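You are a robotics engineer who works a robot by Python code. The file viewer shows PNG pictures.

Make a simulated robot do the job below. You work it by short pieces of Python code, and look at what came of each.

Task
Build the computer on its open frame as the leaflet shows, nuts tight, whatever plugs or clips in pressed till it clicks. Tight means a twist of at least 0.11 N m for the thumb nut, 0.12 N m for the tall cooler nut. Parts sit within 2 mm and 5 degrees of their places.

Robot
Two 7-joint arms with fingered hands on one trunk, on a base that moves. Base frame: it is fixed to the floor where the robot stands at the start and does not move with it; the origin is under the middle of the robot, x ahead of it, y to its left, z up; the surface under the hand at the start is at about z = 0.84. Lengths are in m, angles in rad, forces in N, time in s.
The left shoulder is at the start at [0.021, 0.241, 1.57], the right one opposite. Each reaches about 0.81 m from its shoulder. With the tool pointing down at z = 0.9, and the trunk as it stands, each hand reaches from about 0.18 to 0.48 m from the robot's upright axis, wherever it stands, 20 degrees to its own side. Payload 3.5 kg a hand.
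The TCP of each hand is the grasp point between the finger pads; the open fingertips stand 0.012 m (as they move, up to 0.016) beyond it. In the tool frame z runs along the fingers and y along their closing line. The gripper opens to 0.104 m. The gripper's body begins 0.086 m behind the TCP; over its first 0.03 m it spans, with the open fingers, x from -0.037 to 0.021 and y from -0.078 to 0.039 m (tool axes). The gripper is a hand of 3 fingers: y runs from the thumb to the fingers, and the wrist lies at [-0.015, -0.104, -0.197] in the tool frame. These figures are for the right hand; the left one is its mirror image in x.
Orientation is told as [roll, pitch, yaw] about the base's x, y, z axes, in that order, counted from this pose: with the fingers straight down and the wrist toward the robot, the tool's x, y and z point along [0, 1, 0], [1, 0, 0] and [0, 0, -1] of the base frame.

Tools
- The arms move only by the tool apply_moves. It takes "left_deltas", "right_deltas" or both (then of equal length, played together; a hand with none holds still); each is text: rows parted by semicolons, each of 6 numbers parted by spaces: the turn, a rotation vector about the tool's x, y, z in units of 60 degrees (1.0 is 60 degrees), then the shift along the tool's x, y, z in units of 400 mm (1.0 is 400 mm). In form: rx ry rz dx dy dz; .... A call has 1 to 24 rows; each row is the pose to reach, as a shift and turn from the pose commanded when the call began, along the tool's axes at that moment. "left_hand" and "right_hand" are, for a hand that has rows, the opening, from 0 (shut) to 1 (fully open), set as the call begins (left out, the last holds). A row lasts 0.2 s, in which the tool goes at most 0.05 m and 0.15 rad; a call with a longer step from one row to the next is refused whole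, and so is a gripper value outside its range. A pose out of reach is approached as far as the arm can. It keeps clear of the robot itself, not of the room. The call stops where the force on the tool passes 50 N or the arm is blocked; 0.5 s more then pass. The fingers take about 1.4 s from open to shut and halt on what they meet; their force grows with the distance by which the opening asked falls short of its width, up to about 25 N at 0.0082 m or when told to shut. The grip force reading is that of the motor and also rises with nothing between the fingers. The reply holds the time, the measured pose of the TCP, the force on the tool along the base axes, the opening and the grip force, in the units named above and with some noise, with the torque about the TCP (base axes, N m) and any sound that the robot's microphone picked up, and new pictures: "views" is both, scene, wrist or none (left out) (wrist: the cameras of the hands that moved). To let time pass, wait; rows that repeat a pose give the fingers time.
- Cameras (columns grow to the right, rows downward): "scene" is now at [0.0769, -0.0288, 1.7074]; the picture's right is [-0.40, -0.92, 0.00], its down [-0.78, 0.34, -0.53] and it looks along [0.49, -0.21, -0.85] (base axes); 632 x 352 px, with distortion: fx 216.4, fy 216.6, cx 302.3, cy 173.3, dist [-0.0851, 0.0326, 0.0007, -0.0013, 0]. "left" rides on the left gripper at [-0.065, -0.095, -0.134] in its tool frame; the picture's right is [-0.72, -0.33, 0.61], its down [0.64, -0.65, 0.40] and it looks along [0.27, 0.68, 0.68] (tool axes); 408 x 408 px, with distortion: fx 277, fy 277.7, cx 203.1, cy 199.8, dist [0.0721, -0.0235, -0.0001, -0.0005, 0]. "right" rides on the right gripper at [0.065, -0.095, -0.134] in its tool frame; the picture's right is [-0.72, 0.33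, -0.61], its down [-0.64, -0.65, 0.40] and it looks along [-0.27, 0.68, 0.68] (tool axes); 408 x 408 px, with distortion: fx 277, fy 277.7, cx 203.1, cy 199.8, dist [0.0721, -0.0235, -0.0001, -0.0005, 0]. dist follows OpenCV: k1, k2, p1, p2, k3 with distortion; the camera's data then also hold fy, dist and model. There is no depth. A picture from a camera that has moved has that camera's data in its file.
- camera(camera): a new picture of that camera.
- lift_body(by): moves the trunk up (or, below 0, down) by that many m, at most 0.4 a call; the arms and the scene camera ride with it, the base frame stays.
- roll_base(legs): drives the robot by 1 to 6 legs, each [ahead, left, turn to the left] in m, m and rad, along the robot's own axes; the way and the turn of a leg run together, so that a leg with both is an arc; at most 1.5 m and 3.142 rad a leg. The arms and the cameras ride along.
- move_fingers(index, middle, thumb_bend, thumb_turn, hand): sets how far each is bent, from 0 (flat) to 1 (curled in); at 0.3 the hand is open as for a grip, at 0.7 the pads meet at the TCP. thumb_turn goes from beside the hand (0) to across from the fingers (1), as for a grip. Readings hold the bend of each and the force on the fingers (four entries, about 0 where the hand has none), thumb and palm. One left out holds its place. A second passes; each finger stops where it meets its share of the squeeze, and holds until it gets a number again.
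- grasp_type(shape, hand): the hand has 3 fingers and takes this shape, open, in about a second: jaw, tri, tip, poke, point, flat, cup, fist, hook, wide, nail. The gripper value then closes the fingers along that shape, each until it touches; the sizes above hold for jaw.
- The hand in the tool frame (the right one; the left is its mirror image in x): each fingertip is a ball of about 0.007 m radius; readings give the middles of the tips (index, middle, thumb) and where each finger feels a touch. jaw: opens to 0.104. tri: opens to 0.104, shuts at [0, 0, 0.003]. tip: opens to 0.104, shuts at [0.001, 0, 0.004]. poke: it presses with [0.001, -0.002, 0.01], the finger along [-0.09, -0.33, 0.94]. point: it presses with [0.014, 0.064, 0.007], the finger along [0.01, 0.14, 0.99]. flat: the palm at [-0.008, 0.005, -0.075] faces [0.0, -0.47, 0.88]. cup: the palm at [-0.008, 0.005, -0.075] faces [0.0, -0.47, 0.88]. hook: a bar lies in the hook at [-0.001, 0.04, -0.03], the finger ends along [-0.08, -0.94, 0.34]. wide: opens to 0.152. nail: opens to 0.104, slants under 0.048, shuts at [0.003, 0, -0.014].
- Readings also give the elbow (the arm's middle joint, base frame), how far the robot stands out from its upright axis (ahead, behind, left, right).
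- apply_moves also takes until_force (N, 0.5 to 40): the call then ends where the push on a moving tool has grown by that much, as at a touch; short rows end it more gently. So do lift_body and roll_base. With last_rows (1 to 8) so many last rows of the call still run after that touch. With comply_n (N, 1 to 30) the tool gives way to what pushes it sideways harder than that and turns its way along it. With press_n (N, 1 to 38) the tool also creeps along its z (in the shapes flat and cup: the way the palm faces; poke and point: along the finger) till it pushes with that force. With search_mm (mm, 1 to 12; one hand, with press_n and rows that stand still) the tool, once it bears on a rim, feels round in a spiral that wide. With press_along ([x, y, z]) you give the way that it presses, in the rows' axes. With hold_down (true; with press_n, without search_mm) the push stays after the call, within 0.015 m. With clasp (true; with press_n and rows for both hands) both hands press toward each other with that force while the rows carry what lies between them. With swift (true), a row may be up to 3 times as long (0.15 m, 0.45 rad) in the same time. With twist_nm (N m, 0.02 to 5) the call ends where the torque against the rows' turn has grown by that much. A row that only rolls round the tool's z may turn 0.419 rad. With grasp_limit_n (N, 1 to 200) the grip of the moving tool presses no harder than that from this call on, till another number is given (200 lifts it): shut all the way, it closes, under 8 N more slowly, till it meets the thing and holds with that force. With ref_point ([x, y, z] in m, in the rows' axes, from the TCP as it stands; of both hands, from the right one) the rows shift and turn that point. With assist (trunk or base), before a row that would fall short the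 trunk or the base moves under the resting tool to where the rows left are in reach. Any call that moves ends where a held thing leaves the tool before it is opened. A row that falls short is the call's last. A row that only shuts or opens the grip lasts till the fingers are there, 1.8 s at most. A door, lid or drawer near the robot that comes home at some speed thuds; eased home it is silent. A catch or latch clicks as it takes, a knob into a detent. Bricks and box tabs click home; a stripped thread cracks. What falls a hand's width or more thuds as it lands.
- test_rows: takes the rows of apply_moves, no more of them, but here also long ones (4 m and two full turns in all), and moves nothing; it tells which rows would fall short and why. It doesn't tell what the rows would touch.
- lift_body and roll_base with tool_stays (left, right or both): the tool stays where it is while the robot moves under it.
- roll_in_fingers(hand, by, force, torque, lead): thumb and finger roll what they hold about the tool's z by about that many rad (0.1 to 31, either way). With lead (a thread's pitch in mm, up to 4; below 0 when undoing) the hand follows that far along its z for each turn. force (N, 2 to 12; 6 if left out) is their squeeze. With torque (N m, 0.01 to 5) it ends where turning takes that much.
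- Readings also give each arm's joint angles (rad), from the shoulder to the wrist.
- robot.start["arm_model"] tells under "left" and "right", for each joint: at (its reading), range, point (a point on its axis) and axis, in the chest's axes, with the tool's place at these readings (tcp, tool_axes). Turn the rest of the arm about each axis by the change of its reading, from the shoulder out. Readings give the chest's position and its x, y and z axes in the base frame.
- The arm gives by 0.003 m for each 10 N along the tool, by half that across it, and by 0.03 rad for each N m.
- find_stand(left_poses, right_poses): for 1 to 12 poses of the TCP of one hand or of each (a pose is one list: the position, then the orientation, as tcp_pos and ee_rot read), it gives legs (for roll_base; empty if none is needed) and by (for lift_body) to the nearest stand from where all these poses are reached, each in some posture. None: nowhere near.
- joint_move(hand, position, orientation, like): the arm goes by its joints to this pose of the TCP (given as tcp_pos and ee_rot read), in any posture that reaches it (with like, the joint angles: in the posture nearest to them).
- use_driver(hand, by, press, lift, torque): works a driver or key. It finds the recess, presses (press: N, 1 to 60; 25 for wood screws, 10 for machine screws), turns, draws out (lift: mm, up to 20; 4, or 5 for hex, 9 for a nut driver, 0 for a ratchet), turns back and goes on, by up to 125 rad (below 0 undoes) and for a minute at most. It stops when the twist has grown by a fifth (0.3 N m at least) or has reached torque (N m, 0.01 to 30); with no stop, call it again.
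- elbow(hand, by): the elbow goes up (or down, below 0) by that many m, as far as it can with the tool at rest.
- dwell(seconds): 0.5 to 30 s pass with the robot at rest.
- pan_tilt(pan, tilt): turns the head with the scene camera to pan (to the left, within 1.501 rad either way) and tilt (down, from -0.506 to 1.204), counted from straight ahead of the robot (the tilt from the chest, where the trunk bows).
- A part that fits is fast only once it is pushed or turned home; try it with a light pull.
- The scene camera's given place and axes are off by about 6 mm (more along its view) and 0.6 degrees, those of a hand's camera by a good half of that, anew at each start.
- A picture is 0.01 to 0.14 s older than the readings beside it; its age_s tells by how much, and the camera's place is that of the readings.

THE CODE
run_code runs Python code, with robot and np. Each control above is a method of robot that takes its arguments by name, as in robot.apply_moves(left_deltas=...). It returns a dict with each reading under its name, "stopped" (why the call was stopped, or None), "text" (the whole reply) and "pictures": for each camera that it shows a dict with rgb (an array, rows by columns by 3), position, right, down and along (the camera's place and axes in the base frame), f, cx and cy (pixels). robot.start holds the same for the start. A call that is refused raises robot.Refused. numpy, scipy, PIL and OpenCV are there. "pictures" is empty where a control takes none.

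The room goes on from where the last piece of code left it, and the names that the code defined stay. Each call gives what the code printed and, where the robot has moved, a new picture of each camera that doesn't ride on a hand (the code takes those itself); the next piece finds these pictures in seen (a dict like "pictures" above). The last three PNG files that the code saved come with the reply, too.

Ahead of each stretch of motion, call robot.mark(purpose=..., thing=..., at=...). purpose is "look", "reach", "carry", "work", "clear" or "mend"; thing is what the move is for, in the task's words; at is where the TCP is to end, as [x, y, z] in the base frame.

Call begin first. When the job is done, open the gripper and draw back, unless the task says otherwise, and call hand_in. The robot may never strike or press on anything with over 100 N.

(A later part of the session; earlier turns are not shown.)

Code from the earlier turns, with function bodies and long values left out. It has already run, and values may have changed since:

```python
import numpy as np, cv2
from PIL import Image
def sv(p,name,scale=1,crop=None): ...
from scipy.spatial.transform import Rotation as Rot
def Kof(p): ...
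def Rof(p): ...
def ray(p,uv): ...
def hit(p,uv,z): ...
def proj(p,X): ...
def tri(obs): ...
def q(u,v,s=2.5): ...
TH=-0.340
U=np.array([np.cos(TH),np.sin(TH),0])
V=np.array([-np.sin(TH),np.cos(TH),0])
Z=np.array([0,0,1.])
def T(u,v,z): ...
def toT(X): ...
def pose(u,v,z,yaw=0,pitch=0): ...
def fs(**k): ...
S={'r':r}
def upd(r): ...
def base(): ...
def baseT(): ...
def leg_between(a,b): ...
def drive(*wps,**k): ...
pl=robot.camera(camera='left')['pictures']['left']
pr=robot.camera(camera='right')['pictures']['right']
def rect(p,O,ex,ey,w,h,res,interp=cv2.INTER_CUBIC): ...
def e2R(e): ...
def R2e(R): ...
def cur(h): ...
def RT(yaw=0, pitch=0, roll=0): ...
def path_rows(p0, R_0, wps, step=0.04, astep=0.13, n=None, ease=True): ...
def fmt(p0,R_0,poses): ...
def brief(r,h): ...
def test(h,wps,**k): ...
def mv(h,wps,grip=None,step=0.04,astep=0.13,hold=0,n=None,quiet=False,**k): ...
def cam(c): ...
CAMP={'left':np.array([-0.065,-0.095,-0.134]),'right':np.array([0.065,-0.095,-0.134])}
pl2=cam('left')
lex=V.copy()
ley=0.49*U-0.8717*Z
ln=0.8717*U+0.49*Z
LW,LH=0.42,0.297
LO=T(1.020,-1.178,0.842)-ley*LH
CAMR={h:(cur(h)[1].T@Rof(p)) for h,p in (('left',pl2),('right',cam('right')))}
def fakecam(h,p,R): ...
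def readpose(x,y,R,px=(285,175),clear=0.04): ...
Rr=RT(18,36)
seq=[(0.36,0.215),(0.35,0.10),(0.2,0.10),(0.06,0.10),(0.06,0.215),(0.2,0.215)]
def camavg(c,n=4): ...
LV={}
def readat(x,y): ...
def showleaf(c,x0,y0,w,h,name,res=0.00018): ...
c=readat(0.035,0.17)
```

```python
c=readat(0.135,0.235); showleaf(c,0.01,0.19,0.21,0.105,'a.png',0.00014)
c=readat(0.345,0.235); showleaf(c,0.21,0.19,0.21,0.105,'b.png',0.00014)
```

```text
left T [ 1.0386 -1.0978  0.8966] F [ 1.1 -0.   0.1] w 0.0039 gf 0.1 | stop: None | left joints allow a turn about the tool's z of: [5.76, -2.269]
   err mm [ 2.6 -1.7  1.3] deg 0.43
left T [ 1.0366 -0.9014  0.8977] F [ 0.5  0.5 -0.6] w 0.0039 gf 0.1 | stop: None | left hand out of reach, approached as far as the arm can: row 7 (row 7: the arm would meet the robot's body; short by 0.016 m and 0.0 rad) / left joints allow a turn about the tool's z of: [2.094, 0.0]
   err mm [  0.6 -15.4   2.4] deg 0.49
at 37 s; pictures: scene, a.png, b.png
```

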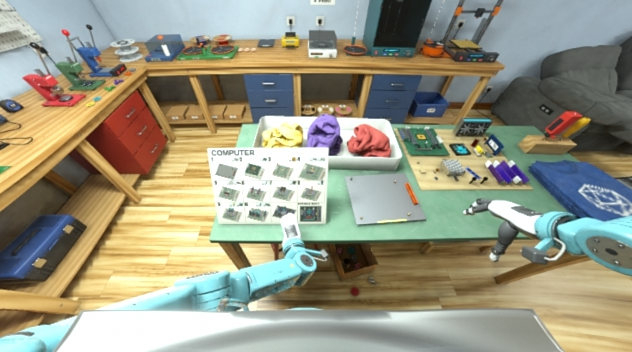

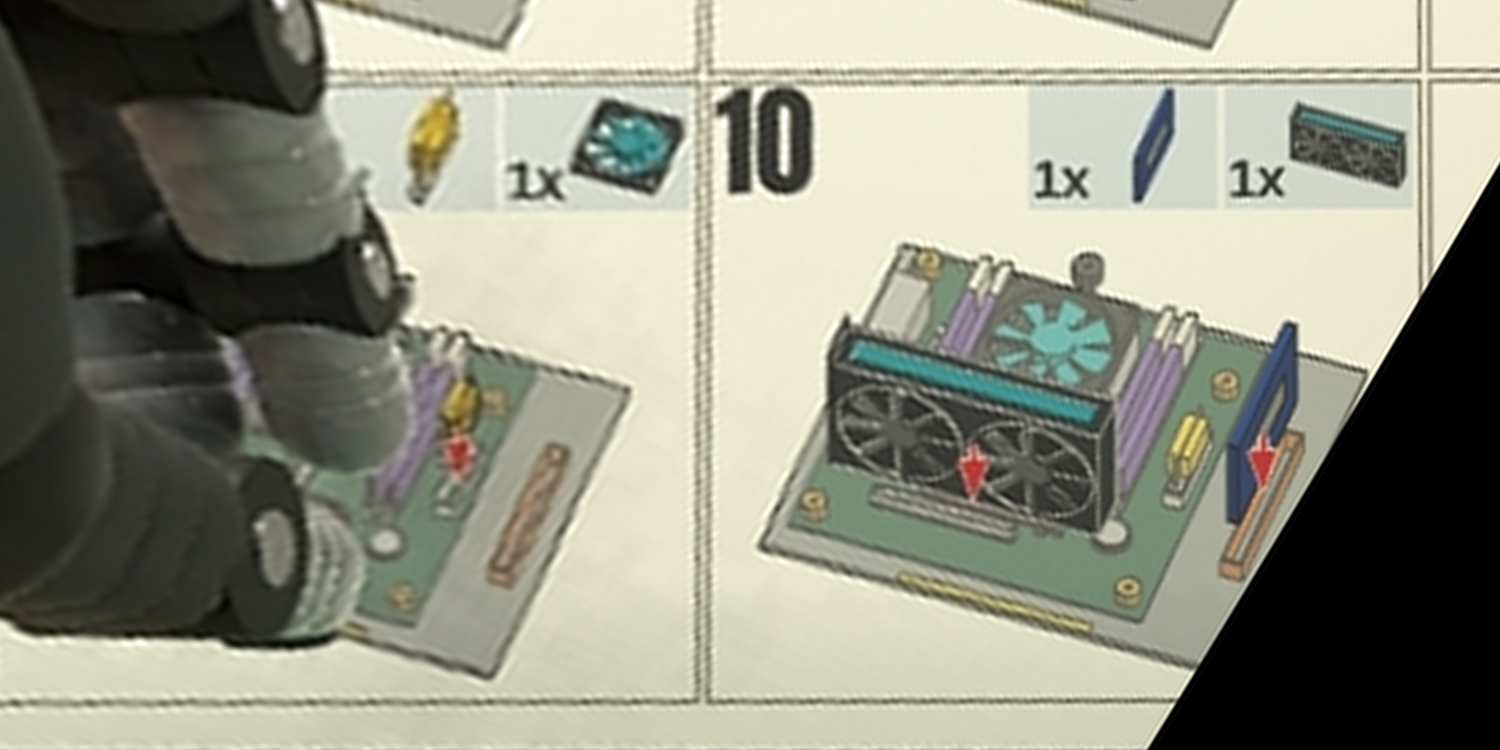

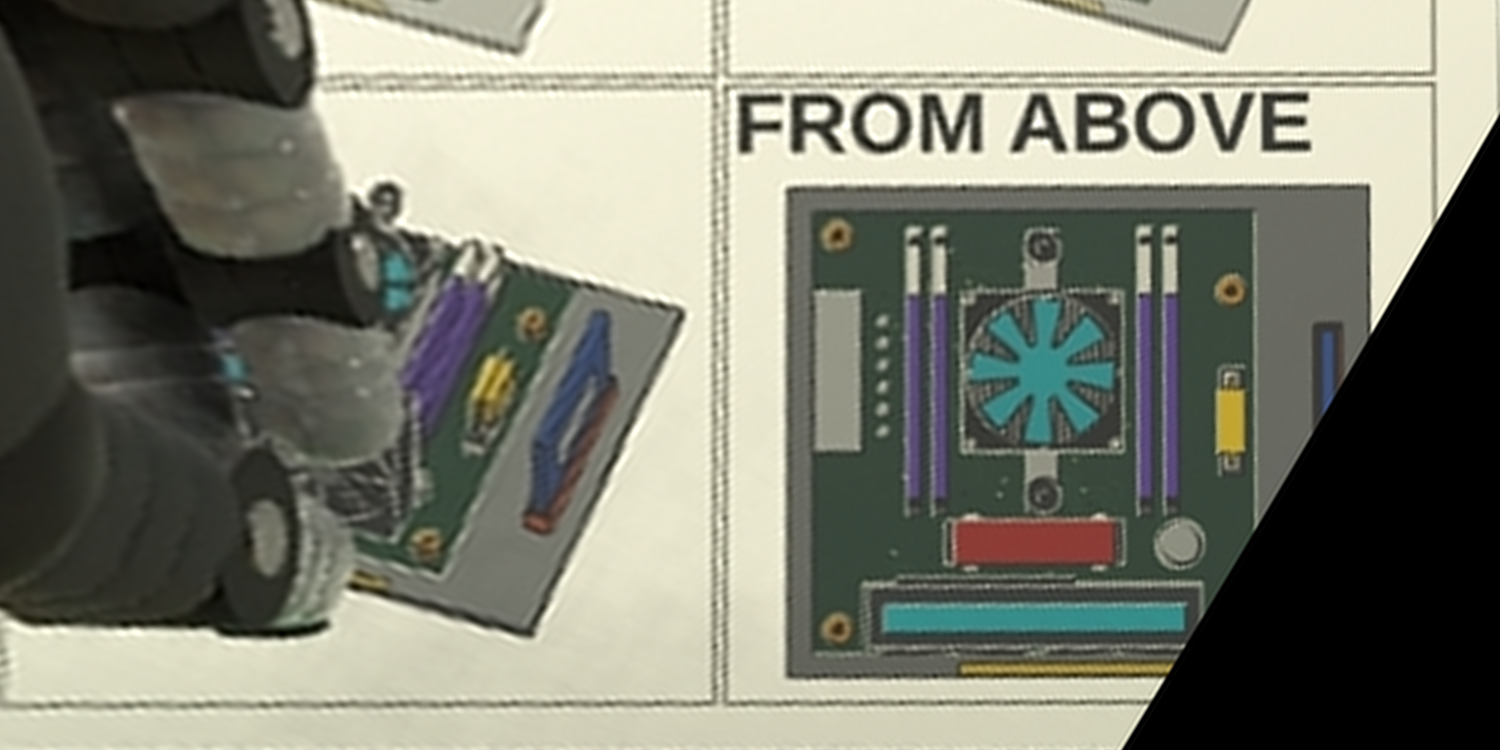

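```python
from PIL import ImageDraw
def top(p,u0,u1,v0,v1,z,res,name=None,grid=0.02,pts=None,gain=1.0):
    im=rect(p,T(u0,v0,z),V,U,v1-v0,u1-u0,res,cv2.INTER_CUBIC)
    if gain!=1: im=np.clip(255*(im/255.)**(1/gain),0,255).astype(np.uint8)
    I=Image.fromarray(im); d=ImageDraw.Draw(I); W,H=I.size
    if grid:
        for u in np.arange(np.ceil(u0/grid)*grid,u1,grid):
            y=(u-u0)/res; d.line([(0,y),(10,y)],fill=(255,0,0)); d.line([(W-10,y),(W,y)],fill=(255,0,0)); d.text((12,y-5),'%.3f'%u,fill=(255,0,0))
        for v in np.arange(np.ceil(v0/grid)*grid,v1,grid):
            x=(v-v0)/res; d.line([(x,0),(x,10)],fill=(255,0,0)); d.line([(x,H-10),(x,H)],fill=(255,0,0)); d.text((x-14,12),'%.3f'%v,fill=(255,0,0))
    for P in (pts or []):
        x=(P[1]-v0)/res;y=(P[0]-u0)/res; d.line([(x-5,y),(x+5,y)],fill=(255,0,255)); d.line([(x,y-5),(x,y+5)],fill=(255,0,255))
    if name: I.save(name)
    return I
pl0=robot.start['pictures'].get('left'); 
p6=camavg('scene',6); top(p6,0.38,1.1,-0.72,0.32,0.845,0.0008,'a.png',0.05)
def P6(u,v,z,yaw=0,pitch=0,roll=0): return list(T(u,v,z))+list(R2e(RT(yaw,pitch,roll)))
def fs(**k):
    try:
        r=robot.find_stand(**k); legs=r.get('legs')
        if legs is None: print(r['text']); return
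        x,y,h=base()
        for a,l,t in legs:
            x+=a*np.cos(h)-l*np.sin(h); y+=a*np.sin(h)+l*np.cos(h); h+=t
        print(legs,'by',r.get('by'),'stand T',toT([x,y,0])[:2],'head deg',round(np.degrees(h-TH)-180))
    except Exception as e: print('ERR',e)
fs(left_poses=[P6(0.55,-0.32,0.86,-90),P6(0.90,-0.63,0.87,-90)])
fs(right_poses=[P6(0.55,-0.32,0.86,90),P6(0.90,-0.63,0.87,90)])
fs(right_poses=[P6(0.55,-0.2,0.86,0),P6(0.90,-0.52,0.87,0)])
fs(right_poses=[P6(0.5,0.13,0.92,0),P6(0.99,-0.52,0.95,0)])
fs(right_poses=[P6(0.83,0.18,0.87,90),P6(0.88,-0.58,0.88,90)])
```

```text
[[0.3, -0.6, 0.0], [0.0, 0.0, -0.524]] by -0.3 stand T [ 1.2085 -0.244 ] head deg -30
[[0.3, -0.6, 0.0], [0.0, 0.0, 1.047]] by -0.3 stand T [ 1.2085 -0.244 ] head deg 60
[[0.225, -0.375, 0.0], [0.0, 0.0, 0.524]] by -0.3 stand T [ 1.2827 -0.4692] head deg 30
[[0.3, -0.6, 0.0], [0.0, 0.0, 0.524]] by -0.2 stand T [ 1.2085 -0.244 ] head deg 30
[[0.225, -0.6, 0.0], [0.0, 0.0, 0.524]] by -0.3 stand T [ 1.2835 -0.2442] head deg 30
at 37 s; pictures: scene, a.png
```

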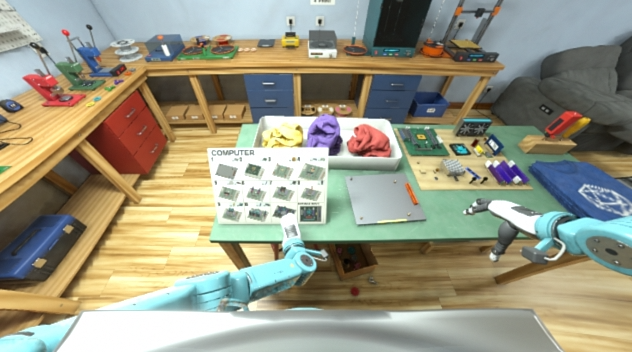

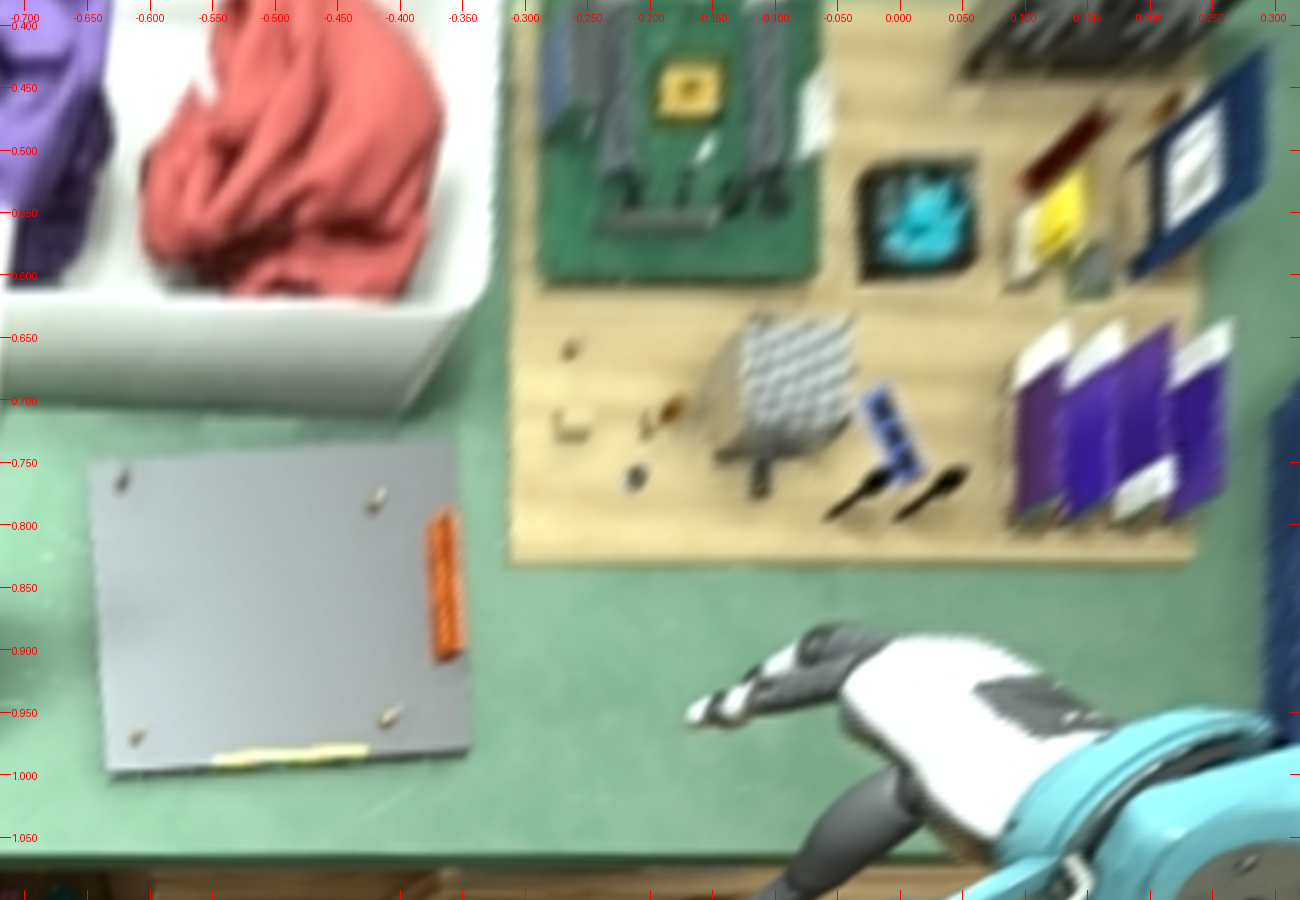

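```python
wps=[(T(1.10,-0.98,0.98),RT(0,25)),(T(1.22,-1.24,1.08),RT(-75,0))]
test('left',wps)
robot.mark(purpose='clear',thing='leaflet',at=list(wps[-1][0]))
r=mv('left',wps)
c=cam('left'); sv(c,'l.png',2); print(r['stands out'],r['left_joint angles'])
```

```text
test left 14 every row is in reach
left fingertips at the last pose, as now bent (base frame): [[0.746, -1.565, 1.077], [0.729, -1.563, 1.077], [0.738, -1.584, 1.078]]
left T [ 1.2198 -1.2382  1.0818] F [ 0.4 -0.6  0.1] w 0.0039 gf 0.0 | stop: None | left joints allow a turn about the tool's z of: [4.189, -0.524]
   err mm [-0.2  1.8  1.8] deg 0.3
[0.378, 0.24, 0.602, 0.566] [1.84, 1.583, -2.45, 1.847, -0.96, 0.763, 1.62]
at 41 s; pictures: scene, l.png
```

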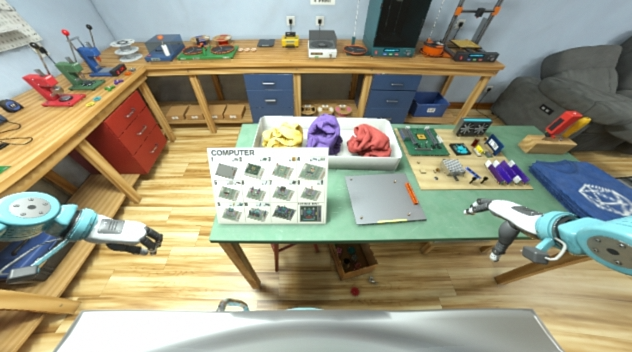

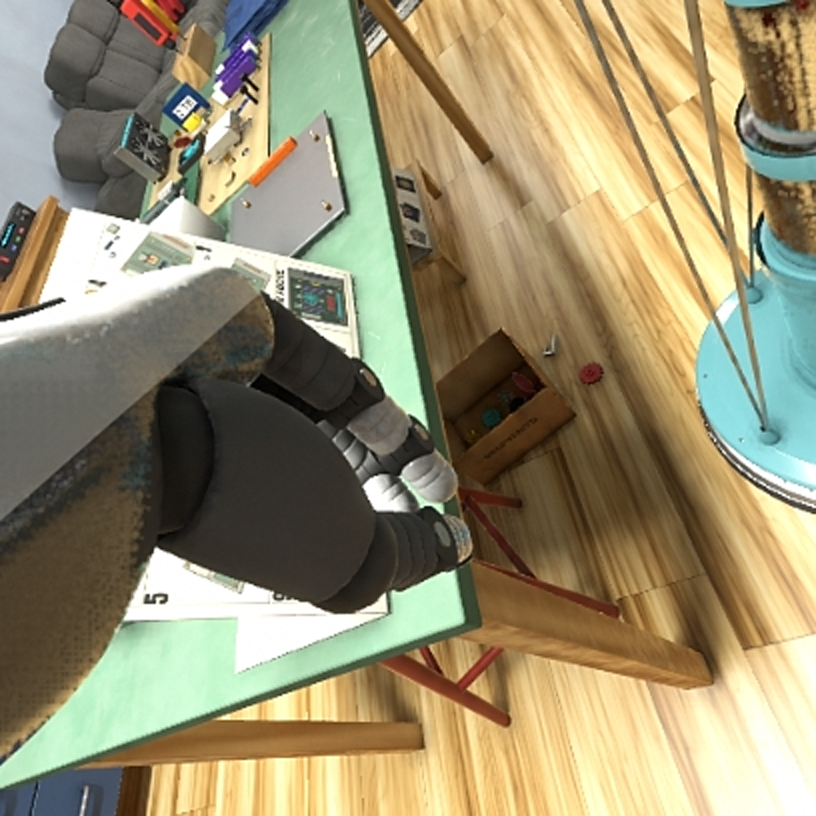

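```python
pl3=c
print(toT(hit(c,q(592,374,2),0.005)),toT(hit(c,q(550,346,2),0.005)),toT(hit(c,q(577,415,2),0.1)),toT(hit(c,q(577,415,2),0.0)))
print(toT(tri([(pr,q(95,612,2)),(c,q(592,374,2))])[0]),toT(tri([(pr,q(177,615,2)),(c,q(550,346,2))])[0]))
robot.mark(purpose='reach',thing='mainboard',at=list(T(0.84,-0.43,1.08)))
r=drive((1.46,-0.48,np.pi),(1.27,-0.18,np.pi-np.radians(25)))
print(r['text'][-400:])
c=camavg('left'); sv(c,'l.png',2.5); A1=c
```

```text
[ 1.0954 -0.4993  0.005 ] [ 1.0235 -0.3568  0.005 ] [ 1.0472 -0.6445  0.1   ] [ 1.0237 -0.5845  0.    ]
[ 1.0901 -0.4935 -0.0021] [ 1.023  -0.3609  0.0108]
legs [[0.047, -0.365, 0.004], [0.252, -0.254, -0.436]] stopped None baseT [ 1.2588 -0.1815  2.71  ]
int angles: [-0.801, 0.944, 0.621, 2.262, 0.887, -1.0, 0.304]
right_elbow: [1.5245, -0.2876, 1.3276]
trunk travel left (down, up): [-0.551, 0.203]
robot x, y, heading: [1.1262, -0.5909, 2.37]
stands out: [0.378, 0.24, 0.602, 0.565]
chest position: [1.1225, -0.5889, 1.4573]
chest axes: [[-0.7219, 0.6919, -0.0113], [-0.6919, -0.722, -0.0003], [-0.0084, 0.0076, 0.9999]]
head pan, tilt: [-0.002, 0.85]
at 46 s; pictures: scene, l.png
```

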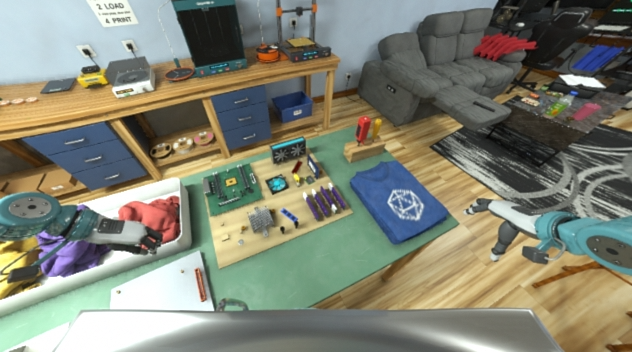

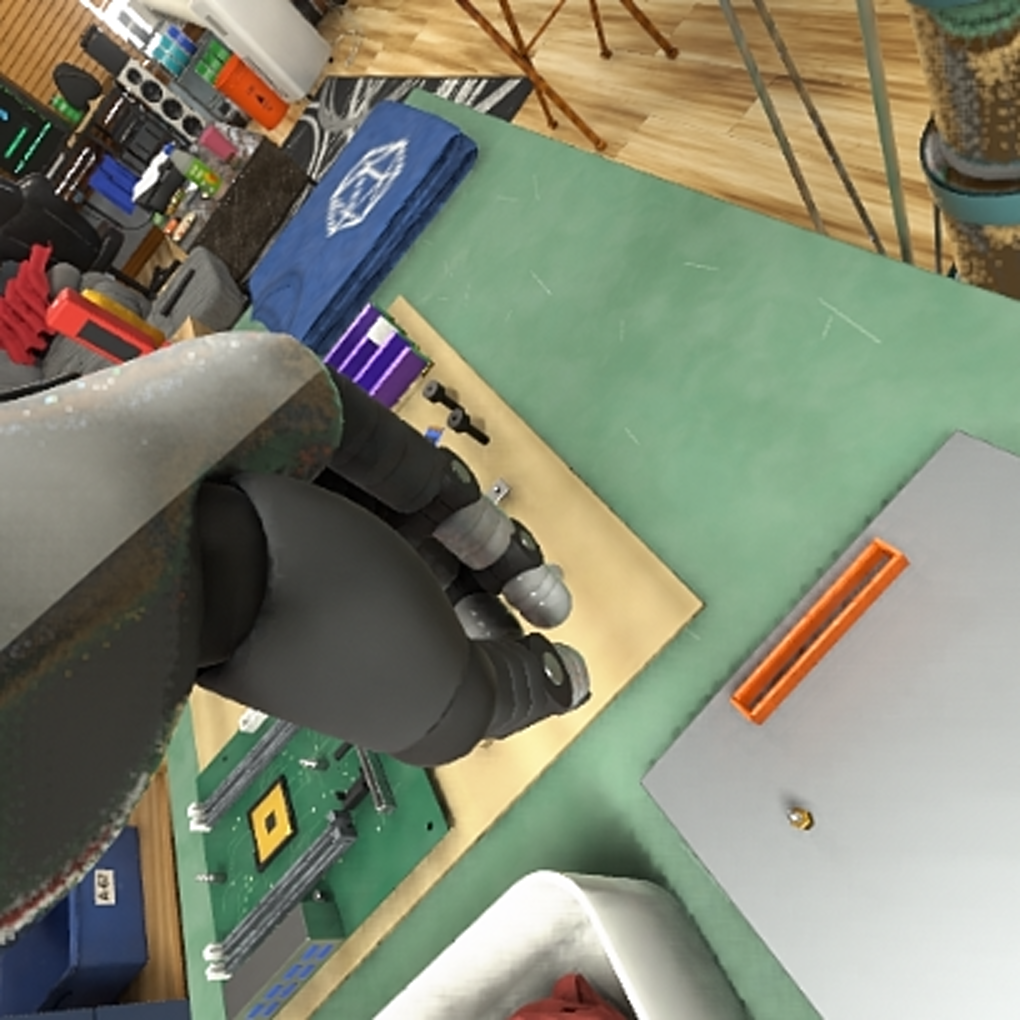

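```python
from scipy.optimize import least_squares
AM=robot.start['arm_model']
def fk(h,qq,full=False):
    m=AM[h]; R=np.eye(3); t=np.zeros(3); pts=[];axs=[]
    for i in range(7):
        a=np.array(m['axis'][i]);a/=np.linalg.norm(a); p=np.array(m['point'][i])
        pts.append(R@p+t);axs.append(R@a)
        Ri=Rot.from_rotvec(a*(qq[i]-m['at'][i])).as_matrix()
        t=t+R@(p-Ri@p); R=R@Ri
    P=R@np.array(m['tcp'])+t; RR=R@np.array(m['tool_axes']).T
    return (P,RR,np.array(pts),np.array(axs)) if full else (P,RR)
def chest():
    r=S['r']; return np.array(r['chest position']),np.array(r['chest axes']).T
def chest_at(u,v,hd,z,bow=0.0):
    R=Rot.from_euler('yz',[bow,TH+np.pi+np.radians(hd)]).as_matrix(); return T(u,v,z)+R[:,0]*bow*0.9,R
def ik(h,p,R,q0,ch=None,it=60):
    cp,cR=ch or chest(); pc=cR.T@(p-cp); Rc=cR.T@R
    rg=np.array(AM[h]['range']); qq=np.array(q0,float).copy(); mid=rg.mean(1); hw=(rg[:,1]-rg[:,0])/2
    for k in range(it):
        P,RR,pts,axs=fk(h,qq,True)
        e=np.r_[pc-P,0.3*Rot.from_matrix(Rc@RR.T).as_rotvec()]
        J=np.r_[np.cross(axs,P-pts).T,0.3*axs.T]
        Ji=J.T@np.linalg.inv(J@J.T+1e-4*np.eye(6))
        g=-((qq-mid)/hw)**3*0.15*(k<it-10)
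        dq=Ji@e+(np.eye(7)-Ji@J)@g
        dq*=min(1,0.3/(np.abs(dq).max()+1e-9)); qq=np.clip(qq+dq,rg[:,0],rg[:,1])
    P,RR,pts,axs=fk(h,qq,True)
    err=np.linalg.norm(pc-P)+0.3*Rot.from_matrix(Rc@RR.T).magnitude()
    marg=np.minimum(qq-rg[:,0],rg[:,1]-qq)
    return qq,err,marg,toT(pts@cR.T+cp)
for h in ('left','right'):
    P,RR=fk(h,S['r'][h+'_joint angles']); cp,cR=chest(); print(h,cR@P+cp-cur(h)[0],Rot.from_matrix((cR@RR).T@cur(h)[1]).as_rotvec())
ql=S['r']['left_joint angles']
for hd in (-25,-45,0):
  for cz in (1.27,):
    ch=chest_at(1.26,-0.18,hd,cz,0.03)
    for nm,(u,v,z,yaw) in dict(io=(0.53,-0.28,0.86,-90),ioF=(0.88,-0.615,0.87,-90),nutBL=(0.79,-0.62,0.86,-45),nutFR=(0.98,-0.41,0.86,0),nutFL=(0.99,-0.61,0.86,0),ramF=(0.86,-0.58,0.88,-90),ramM=(0.76,0.2,0.87,-90),gpuF=(0.98,-0.52,0.93,0),cpuM=(0.62,0.15,0.85,-90),gpuM=(0.47,0.13,0.92,0)).items():
        qq,err,marg,pts=ik('left',T(u,v,z),RT(yaw),ql,ch)
        print(hd,cz,nm,'err %.3f'%err,'marg %.2f j%d'%(marg.min(),marg.argmin()),qq.round(2),'elb',pts[3].round(2))
```

```text
left [0.0003 0.0001 0.0007] [0.0015 0.001  0.0002]
right [-0.0015 -0.      0.0002] [ 0.0005 -0.0023 -0.0019]
-25 1.27 io err 0.065 marg 0.10 j3 [ 1.23  0.48 -1.82  0.14 -0.46  1.21  1.37] elb [ 0.83 -0.37  1.16]
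-25 1.27 ioF err 0.000 marg 0.78 j1 [ 0.55  1.79 -1.66  1.47 -0.14  0.9   0.67] elb [ 1.01 -0.66  1.3 ]
-25 1.27 nutBL err 0.000 marg 0.81 j1 [ 0.69  1.75 -1.74  1.47  0.23  0.51  1.03] elb [ 1.01 -0.66  1.29]
-25 1.27 nutFR err 0.441 marg 0.00 j1 [ 2.32  2.57 -2.57  2.51 -2.86  1.29  3.  ] elb [ 1.19 -0.61  1.09]
-25 1.27 nutFL err 0.190 marg 0.00 j1 [ 1.7   2.57 -2.41  2.18 -2.17  0.35  3.  ] elb [ 1.26 -0.64  1.22]
-25 1.27 ramF err 0.000 marg 0.77 j1 [ 0.55  1.8  -1.55  1.57 -0.26  0.84  0.83] elb [ 1.01 -0.66  1.3 ]
-25 1.27 ramM err 0.076 marg 0.18 j1 [ 1.22 -0.22 -1.72  0.46 -1.24  0.64  2.47] elb [ 0.91 -0.18  1.16]
-25 1.27 gpuF err 0.318 marg 0.00 j1 [ 1.92  2.57 -2.29  2.51 -2.46  0.91  3.  ] elb [ 1.24 -0.64  1.17]
-25 1.27 cpuM err 0.164 marg 0.03 j3 [ 1.19 -0.2  -1.72  0.07 -0.76  0.84  1.92] elb [ 0.91 -0.19  1.15]
-25 1.27 gpuM err 0.530 marg 0.00 j3 [ 1.28 -0.19 -2.47  0.03 -1.05  0.71  2.87] elb [ 0.9  -0.2   1.16]
-45 1.27 io err 0.003 marg 0.16 j3 [ 1.    0.92 -1.29  0.2  -0.75  1.27  1.32] elb [ 0.78 -0.35  1.16]
-45 1.27 ioF err 0.000 marg 0.17 j2 [ 1.5   2.34 -2.39  1.35 -0.54  1.12  0.75] elb [ 1.03 -0.62  1.27]
-45 1.27 nutBL err 0.000 marg 0.20 j2 [ 1.6   2.36 -2.37  1.37 -0.41  0.7   1.33] elb [ 1.04 -0.62  1.25]
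-45 1.27 nutFR err 0.570 marg 0.00 j1 [ 2.01  2.57 -2.57  2.51 -2.86  0.9   3.  ] elb [ 1.08 -0.59  1.15]
-45 1.27 nutFL err 0.306 marg 0.00 j1 [ 1.42  2.57 -2.57  2.04  0.28  0.12  0.75] elb [ 1.1  -0.62  1.29]
-45 1.27 ramF err 0.000 marg 0.21 j2 [ 1.32  2.25 -2.35  1.49 -0.37  0.98  0.74] elb [ 1.   -0.61  1.3 ]
-45 1.27 ramM err 0.000 marg 0.35 j6 [ 1.45  0.2  -2.17  0.82 -0.88  0.4   2.65] elb [ 0.82 -0.13  1.21]
-45 1.27 gpuF err 0.000 marg 0.00 j6 [ 0.14  1.73 -2.5   2.41 -1.17 -1.6   3.  ] elb [ 0.86 -0.55  1.3 ]
-45 1.27 cpuM err 0.056 marg 0.34 j3 [ 1.22  0.28 -1.69  0.37 -0.84  0.72  2.06] elb [ 0.82 -0.16  1.15]
-45 1.27 gpuM err 0.921 marg 0.00 j2 [ 2.38 -0.08 -2.57  1.59  0.56  0.19  3.  ] elb [ 0.92 -0.13  1.46]
0 1.27 io err 0.181 marg 0.39 j3 [ 1.34  0.15 -1.88  0.42 -0.52  1.02  1.51] elb [ 0.92 -0.44  1.18]
0 1.27 ioF err 0.000 marg 0.82 j5 [ 0.91  1.24 -1.34  1.27 -0.95  1.19  1.29] elb [ 1.11 -0.7   1.19]
0 1.27 nutBL err 0.000 marg 1.05 j6 [ 1.    1.19 -1.46  1.25 -0.95  0.68  1.95] elb [ 1.1  -0.69  1.19]
0 1.27 nutFR err 0.114 marg 0.00 j4 [-0.54 -0.32  0.18  2.48 -2.86  1.25  2.76] elb [ 1.34 -0.33  1.01]
0 1.27 nutFL err 0.056 marg 0.00 j1 [ 2.41  2.57 -2.57  2.19 -2.35  0.97  3.  ] elb [ 1.36 -0.6   1.07]
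0 1.27 ramF err 0.000 marg 0.85 j5 [ 0.97  1.2  -1.36  1.33 -1.    1.16  1.41] elb [ 1.1  -0.69  1.19]
0 1.27 ramM err 0.387 marg 0.10 j1 [ 1.12 -0.31 -1.81  0.38 -1.25  0.73  2.42] elb [ 0.97 -0.3   1.13]
0 1.27 gpuF err 0.215 marg 0.00 j1 [ 2.67  2.57 -2.57  2.51 -2.57  1.51  3.  ] elb [ 1.31 -0.6   1.04]
0 1.27 cpuM err 0.352 marg 0.00 j1 [ 1.1  -0.4  -1.67  0.03 -0.96  0.85  1.94] elb [ 0.98 -0.28  1.14]
0 1.27 gpuM err 0.577 marg 0.00 j2 [ 1.41 -0.34 -2.57  0.32 -1.01  0.47  3.  ] elb [ 0.94 -0.31  1.19]
at 46 s; pictures: none, as the robot has not moved
```

```python
rng=np.random.default_rng(0)
def ikm(h,p,R,ch,n=8,q0=None):
    best=None; rg=np.array(AM[h]['range'])
    seeds=([q0] if q0 is not None else [])+[[0.5,0.6,-1.0,1.3,0,0,0.5],[1.0,1.2,-1.5,1.2,-0.9,0.8,1.5],[0.3,0.3,0,1.5,0,0,0],[0.5,0.8,-0.5,1.5,1.0,-0.8,-1],[0.5,0.8,-0.8,1.5,-1.0,-0.8,1.5]]
    for i,s in enumerate(seeds):
        s=np.array(s,float)
        if h=='right' and not(q0 is not None and i==0): s=s*np.array([1,1,-1,1,-1,1,-1])
        o=ik(h,p,R,s,ch,45); sc=o[2].min()-100*o[1]
        if best is None or sc>best[0]: best=(sc,o)
    return best[1]
def pik(nm,o): print(nm,'err %.3f'%o[1],'marg %.2f j%d'%(o[2].min(),o[2].argmin()),o[0].round(2),'elb',o[3][3].round(2))
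p,R=cur('left')
for cz in (1.35,1.25): pik(cz,ik('left',p,R,ql,chest_at(1.259,-0.18,-25,cz,0.03)))
def RT2(yaw,tiltfwd=0,tiltleft=0):
    # yaw first, then lean the fingertips toward -u (tiltfwd) and toward -v (tiltleft), degrees
    return Rot.from_rotvec(np.radians(tiltfwd)*V-np.radians(tiltleft)*U).as_matrix()@RT(yaw)
print(toT(RT2(-90,20)[:,2]),toT(RT2(-90,0,20)[:,2]))
for hd in (-25,-45,-60):
    for cz in (1.27,1.2):
        for tf in (0,20):
            pik((hd,cz,tf),ikm('left',T(0.53,-0.28,0.86),RT2(-90,tf),chest_at(1.259,-0.18,hd,cz,0.03)))
```

```text
1.35 err 0.000 marg 0.44 j3 [ 0.8   1.86 -1.2   2.07 -0.86  0.9   1.71] elb [ 1.02 -0.66  1.4 ]
1.25 err 0.000 marg 0.42 j3 [ 0.95  1.95 -1.    2.1  -0.78  1.17  1.88] elb [ 1.05 -0.67  1.32]
[-0.342  -0.     -0.9397] [ 0.     -0.342  -0.9397]
(-25, 1.27, 0) err 0.061 marg 0.30 j3 [ 1.18  0.57 -1.38  0.33 -0.93  1.18  1.49] elb [ 0.83 -0.4   1.16]
(-25, 1.27, 20) err 0.000 marg 0.50 j3 [ 1.08  0.66 -1.23  0.53 -1.06  0.85  1.35] elb [ 0.84 -0.43  1.15]
(-25, 1.2, 0) err 0.038 marg 0.30 j3 [ 1.3   0.59 -1.36  0.33 -1.02  1.28  1.57] elb [ 0.82 -0.4   1.13]
(-25, 1.2, 20) err 0.000 marg 0.82 j3 [ 1.18  0.83 -1.29  0.85 -1.16  0.86  1.61] elb [ 0.84 -0.47  1.11]
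(-45, 1.27, 0) err 0.002 marg 0.16 j3 [ 0.98  0.91 -1.16  0.2  -0.87  1.28  1.33] elb [ 0.78 -0.35  1.16]
(-45, 1.27, 20) err 0.000 marg 1.06 j3 [ 0.5   1.3  -0.93  1.1  -0.81  0.6   1.4 ] elb [ 0.81 -0.48  1.19]
(-45, 1.2, 0) err 0.000 marg 0.69 j3 [ 1.01  1.2  -1.21  0.72 -0.88  1.19  1.61] elb [ 0.78 -0.43  1.13]
(-45, 1.2, 20) err 0.000 marg 1.14 j1 [ 0.29  1.43 -0.59  1.28 -1.    0.68  1.64] elb [ 0.82 -0.5   1.15]
(-60, 1.27, 0) err 0.000 marg 0.61 j3 [-0.    1.33 -0.48  0.65 -0.57  1.12  1.34] elb [ 0.76 -0.38  1.18]
(-60, 1.27, 20) err 0.000 marg 0.92 j1 [ 0.3   1.65 -1.39  1.21  0.51  0.56  0.51] elb [ 0.76 -0.41  1.26]
(-60, 1.2, 0) err 0.000 marg 0.88 j3 [ 0.34  1.63 -1.14  0.91 -0.18  1.03  1.31] elb [ 0.76 -0.4   1.19]
(-60, 1.2, 20) err 0.000 marg 0.73 j1 [ 0.64  1.83 -1.54  1.38  0.17  0.53  0.81] elb [ 0.78 -0.43  1.24]
at 46 s; pictures: none, as the robot has not moved
```

```python
robot.mark(purpose='reach',thing='mainboard',at=list(T(0.70,-0.30,1.02)))
r=upd(robot.lift_body(by=-0.21,tool_stays='left'))
print(r['text'])
```

```text
time: 49.5
left_tcp_pos: [0.6516, -0.6793, 1.0814]
left_ee_rot: [-0.001, 0.005, 1.069]
left_wrist_force: [0.6, 0.3, 0.0]
left_ft_torque: [0.02, -0.04, 0.02]
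left_gripper_width: 0.0039
left_finger_force: 0.1
left_shape: jaw
left_bend: [0.68, 0.68, 0.68, 1.0]
left_finger forces: [0.0, 0.0, 0.1, 0.0, 0.1, 0.0]
left_fingertips: [[-0.0058, 0.0087, 0.0032], [0.0112, 0.0097, 0.0046], [0.0, -0.0102, 0.0023]]
left_joint angles: [2.122, 1.876, -1.801, 2.117, -1.028, 1.478, 2.135]
left_elbow: [0.7528, -0.977, 1.2094]
right_tcp_pos: [1.2074, -0.0694, 0.922]
right_ee_rot: [-0.003, 0.0, 2.381]
right_wrist_force: [-0.2, -0.4, 0.4]
right_ft_torque: [-0.02, 0.0, 0.01]
right_gripper_width: 0.1036
right_finger_force: 0.0
right_shape: jaw
right_bend: [0.3, 0.3, 0.3, 0.97]
right_finger forces: [0.0, 0.1, 0.0, 0.1, 0.0, 0.0]
right_fingertips: [[0.0058, 0.0581, 0.0033], [-0.0106, 0.0592, 0.0039], [0.0001, -0.0589, 0.0026]]
right_joint angles: [-0.707, 0.749, 0.707, 2.33, 0.911, -1.107, 0.138]
right_elbow: [1.5011, -0.3129, 1.0882]
trunk travel left (down, up): [-0.341, 0.413]
robot x, y, heading: [1.1262, -0.5908, 2.37]
stands out: [0.378, 0.24, 0.598, 0.532]
chest position: [1.0991, -0.5671, 1.2475]
chest axes: [[-0.7186, 0.6888, -0.0964], [-0.692, -0.7219, 0.0], [-0.0696, 0.0667, 0.9953]]
head pan, tilt: [-0.002, 0.85]
at 50 s; pictures: scene
```

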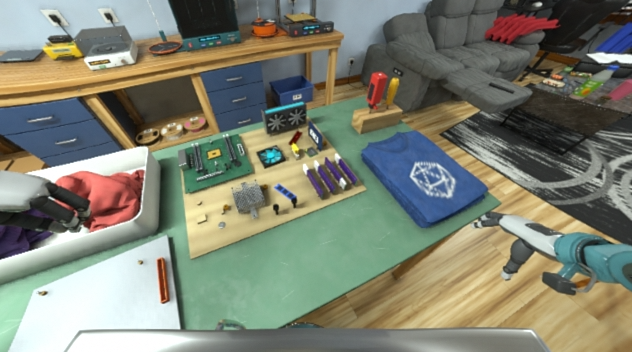

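```python
def chest_at(u,v,hd,z=1.2475,bow=0.096):
    R=Rot.from_euler('yz',[bow,TH+np.pi+np.radians(hd)]).as_matrix(); f=R[:,0]*[1,1,0]; return T(u,v,z)+f*bow*0.375,R
cs=[cam('left') for _ in range(6)]
print('pos noise',np.std([c['position'] for c in cs],0),'axis',np.std([c['along'] for c in cs],0),'pix',np.std([c['rgb'].astype(float) for c in cs],0).mean())
A2=camavg('left',6)
def gray(im): return cv2.cvtColor(im,cv2.COLOR_RGB2GRAY).astype(np.float32)
def match_patch(pa,pb,X,ex,ey,half=0.012,res=0.0003,srch=0.008,blur=1.5):
    # where does the patch round X as seen in pa lie in pb (as a point of the plane)?
    a=gray(rect(pa,X-half*ex-half*ey,ex,ey,2*half,2*half,res)); H=half+srch
    b=gray(rect(pb,X-H*ex-H*ey,ex,ey,2*H,2*H,res))
    if (a==0).any(): return None,0
    a=cv2.GaussianBlur(a,(0,0),blur);b=cv2.GaussianBlur(b,(0,0),blur)
    m=cv2.matchTemplate(b,a,cv2.TM_CCOEFF_NORMED); j,i=np.unravel_index(m.argmax(),m.shape)
    if i<1 or j<1 or i>=m.shape[1]-1 or j>=m.shape[0]-1: return None,0
    Hs=np.array([[m[j,i+1]+m[j,i-1]-2*m[j,i],(m[j+1,i+1]+m[j-1,i-1]-m[j+1,i-1]-m[j-1,i+1])/4],[0,m[j+1,i]+m[j-1,i]-2*m[j,i]]]);Hs[1,0]=Hs[0,1]
    if np.linalg.eigvalsh(-Hs).min()<0.002: return None,0
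    d=-np.linalg.solve(Hs,[(m[j,i+1]-m[j,i-1])/2,(m[j+1,i]-m[j-1,i])/2])
    off=(np.array([i,j])+d)*res-H+half
    return X+off[0]*ex+off[1]*ey,m[j,i]
VW={'L0':pl,'L1':pl2,'L2':pl3}
for k,(kk,c) in enumerate(LV.items()): VW['R%d'%k]=c
OBS=[] # (view,point,uv)
def inimg(p,X,m=14):
    c=(X-p['position'])@Rof(p)
    if c[2]<0.02 or np.hypot(c[0],c[1])/c[2]>1.2: return False
    uv=proj(p,X); return (uv>m).all() and (uv<408-m).all()
ptsl=[(x0+dx,y0+dy) for x0 in (0.009,0.109,0.209,0.309) for y0 in (0.026,0.113,0.2) for dx,dy in [(0.006,0.008),(0.09,0.01),(0.03,0.04),(0.07,0.05),(0.03,0.065),(0.065,0.07),(0.002,0.086)]]
for i,(x,y) in enumerate(ptsl):
    X=LO+x*lex+y*ley; vs=[k for k in VW if inimg(VW[k],X)]
    best=[]
    for ref in vs:
        tr=[(ref,proj(VW[ref],X))]
        if gray(rect(VW[ref],X-0.012*lex-0.012*ley,lex,ley,.024,.024,.001)).mean()<90: continue
        for k in vs:
            if k==ref: continue
            Y,s=match_patch(VW[ref],VW[k],X,lex,ley,blur=2.5)
            if Y is not None and s>0.9: tr.append((k,proj(VW[k],Y)))
        if len(tr)>len(best): best=tr
    if len(best)>1: OBS+= [(k,'lf%d'%i,uv) for k,uv in best]
import collections
print(len(OBS),collections.Counter(o[0] for o in OBS))
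sv(A2,'l.png',2)
p7=camavg('scene',8); sv(p7,'s.png',6,(165,90,375,260))
```

```text
pos noise [0. 0. 0.] axis [0. 0. 0.] pix 3.5483105941353177
178 Counter({'L0': 40, 'R0': 30, 'R4': 28, 'L1': 26, 'R3': 19, 'R1': 14, 'R2': 11, 'L2': 10})
at 50 s; pictures: l.png, s.png
```

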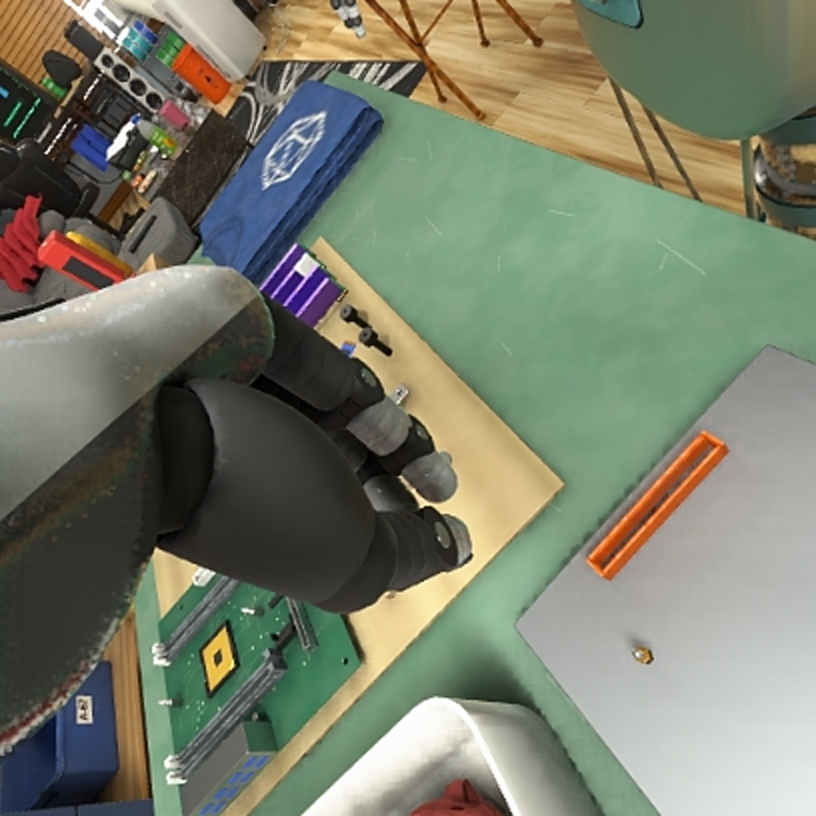

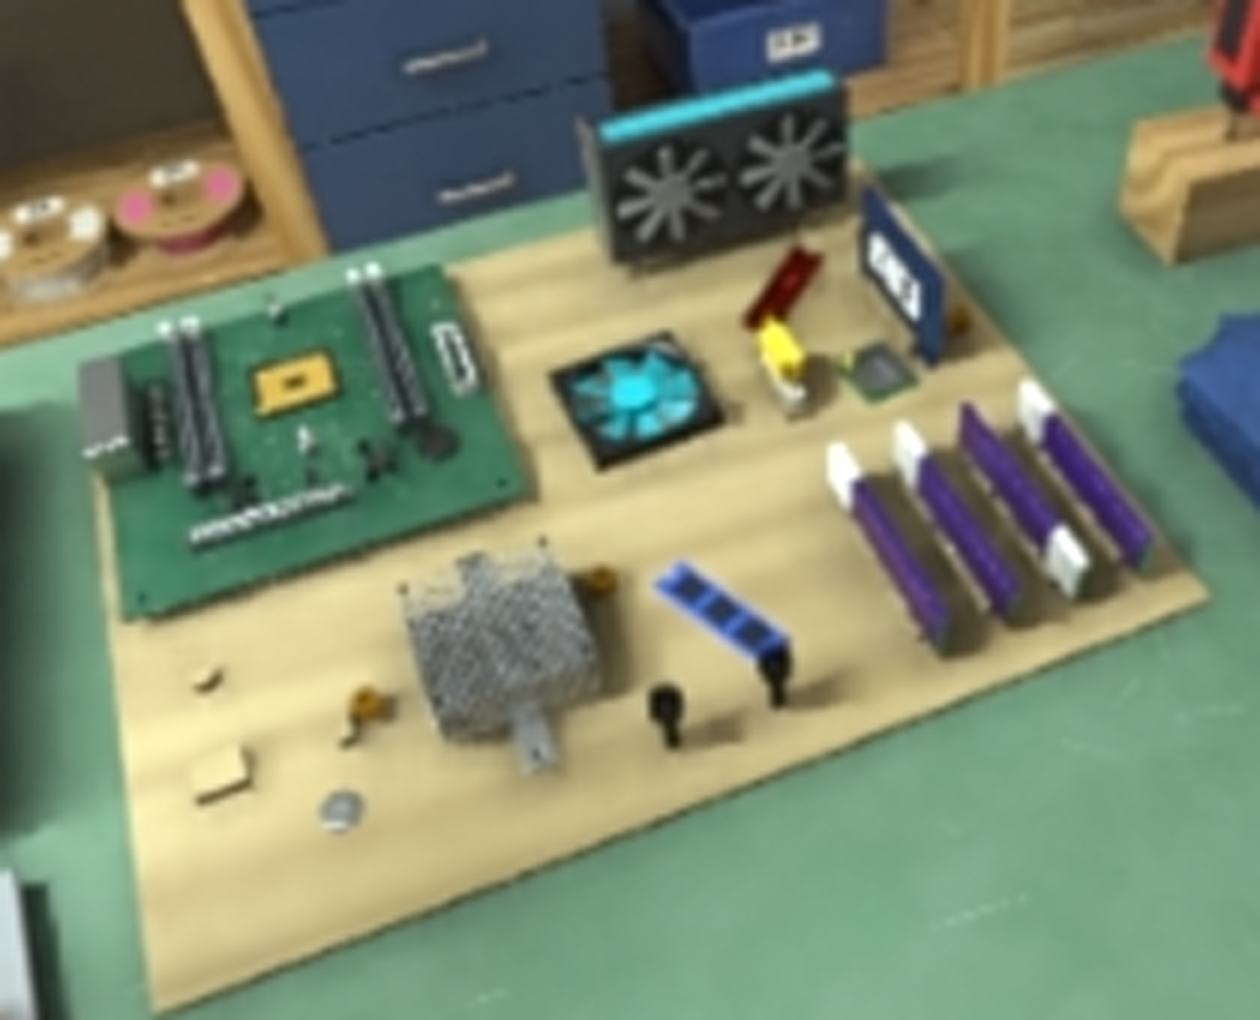

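```python
CAL={'left':np.zeros(6),'right':np.zeros(6),'scene':np.zeros(6)}
def fix(p,d):
    R=Rof(p); o=dict(p); o['position']=p['position']+R@d[:3]; M=R@Rot.from_rotvec(d[3:]).as_matrix()
    o['right'],o['down'],o['along']=M.T; return o
def projf(pos,R,p,X):
    c=(X-pos)@R; x=c[...,0]/c[...,2]; y=c[...,1]/c[...,2]
    k1,k2,p1,p2_,k3=p['dist']; r2=x*x+y*y; g=1+k1*r2+k2*r2*r2
    return np.stack([p['f']*(x*g+2*p1*x*y+p2_*(r2+2*x*x))+p['cx'],p['fy']*(y*g+p1*(r2+2*y*y)+2*p2_*x*y)+p['cy']],-1)
def bundle(VW,OBS,d0=np.zeros(6),pv=None,verbose=True):
    names=sorted({o[1] for o in OBS}); vs=sorted({o[0] for o in OBS})
    cnt=collections.Counter(o[1] for o in OBS); names=[n for n in names if cnt[n]>1]; OB=[o for o in OBS if cnt[o[1]]>1]
    X0=np.array([tri([(fix(VW[o[0]],d0),o[2]) for o in OB if o[1]==n])[0] for n in names])
    idx={v:np.array([names.index(o[1]) for o in OB if o[0]==v],int) for v in vs}; uv={v:np.array([o[2] for o in OB if o[0]==v]).reshape(-1,2) for v in vs}
    Rs={v:Rof(VW[v]) for v in vs}; nv=len(vs) if pv else 0
    def f(x):
        d=x[:6]; X=x[6+6*nv:].reshape(-1,3); out=[d[:3]/0.004*0.3,d[3:]/0.007*0.3]
        for j,v in enumerate(vs):
            dd=d
            if pv: e=x[6+6*j:12+6*j]; dd=d+e; out+=[e[:3]/pv[0]*0.3,e[3:]/pv[1]*0.3]
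            out.append((projf(VW[v]['position']+Rs[v]@dd[:3],Rs[v]@Rot.from_rotvec(dd[3:]).as_matrix(),VW[v],X[idx[v]])-uv[v]).ravel())
        return np.concatenate(out)
    s=least_squares(f,np.r_[d0,np.zeros(6*nv),X0.ravel()],loss='soft_l1',f_scale=0.4,x_scale='jac')
    d=s.x[:6]; X=s.x[6+6*nv:].reshape(-1,3); cov=np.linalg.pinv(s.jac.T@s.jac)*0.09
    if verbose:
        print('d mm',(d[:3]*1e3).round(2),'mrad',(d[3:]*1e3).round(2),'sd',(np.sqrt(np.diag(cov)[:6])*1e3).round(2))
        for j,v in enumerate(vs):
            dd=d+(s.x[6+6*j:12+6*j] if pv else 0); e=projf(VW[v]['position']+Rs[v]@dd[:3],Rs[v]@Rot.from_rotvec(dd[3:]).as_matrix(),VW[v],X[idx[v]])-uv[v]
            if len(e): print(' ',v,len(e),'med',np.median(np.linalg.norm(e,axis=1)).round(2),'mean',e.mean(0).round(2),((dd-d)*1e3).round(1) if pv else '')
    return d,dict(zip(names,X))
d,PT=bundle(VW,OBS)
d,PT=bundle(VW,OBS,pv=(0.0005,0.001))
```

```text
d mm [0.73 0.82 1.77] mrad [ 1.2  -2.79 -0.22] sd [0.56 0.5  0.43 0.59 0.76 0.49]
  L0 40 med 0.42 mean [-0.07  0.33] 
  L1 26 med 0.34 mean [ 0.05 -0.25] 
  L2 10 med 0.48 mean [-0.03  0.06] 
  R0 30 med 0.36 mean [ 0.29 -0.12] 
  R1 14 med 0.59 mean [0.23 0.45] 
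  R2 11 med 0.27 mean [-0.04  0.19] 
  R3 19 med 0.35 mean [-0.23 -0.46] 
  R4 28 med 0.24 mean [-0.22 -0.21] 
d mm [-0.26  2.09  1.55] mrad [1.23 0.18 2.63] sd [0.97 1.46 1.02 1.2  1.61 1.86]
  L0 40 med 0.07 mean [-0.  0.] [-0.1  0.3  0.3 -0.6 -0.1 -0.9]
  L1 26 med 0.07 mean [ 0. -0.] [ 0.1 -0.1 -0.4 -0.  -0.1 -0.1]
  L2 10 med 0.09 mean [ 0. -0.] [-0.1 -0.2 -0.   0.  -0.   0.6]
  R0 30 med 0.05 mean [-0.  0.] [ 0.6  0.1  0.4 -0.2  0.4 -0.4]
  R1 14 med 0.07 mean [0.01 0.  ] [ 0.6  0.3  0.1 -0.3  0.4 -0.2]
  R2 11 med 0.04 mean [0.   0.01] [-0.   0.5  0.3 -0.3 -0.1  0.1]
  R3 19 med 0.05 mean [-0.   -0.01] [-0.2 -0.4 -0.3  0.6 -0.2  0.3]
  R4 28 med 0.04 mean [-0. -0.] [-0.8 -0.4 -0.3  0.8 -0.3  0.5]
at 50 s; pictures: none, as the robot has not moved
```

```python
CAL['left']=d.copy()
VW['A1']=A1;VW['A2']=A2
wps=[(T(0.905,-0.61,1.0),RT(-90))]
test('left',wps)
robot.mark(purpose='look',thing='frame',at=list(wps[-1][0]))
r=mv('left',wps)
c=camavg('left',2); c=camavg('left',6); VW['F1']=c; sv(c,'l.png',2.5)
top(fix(c,CAL['left']),0.74,1.05,-0.68,-0.32,0.845,0.0003,'a.png');
```

```text
test left 6 every row is in reach
left fingertips at the last pose, as now bent (base frame): [[0.659, -0.871, 0.995], [0.643, -0.864, 0.995], [0.647, -0.887, 0.996]]
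left T [ 0.9046 -0.61    0.998 ] F [-0.1  0.1  0.4] w 0.0039 gf 0.0 | stop: None | left joints allow a turn about the tool's z of: [3.142, -1.92]
   err mm [-0.4 -0.  -2. ] deg 0.29
at 51 s; pictures: scene, l.png, a.png
```

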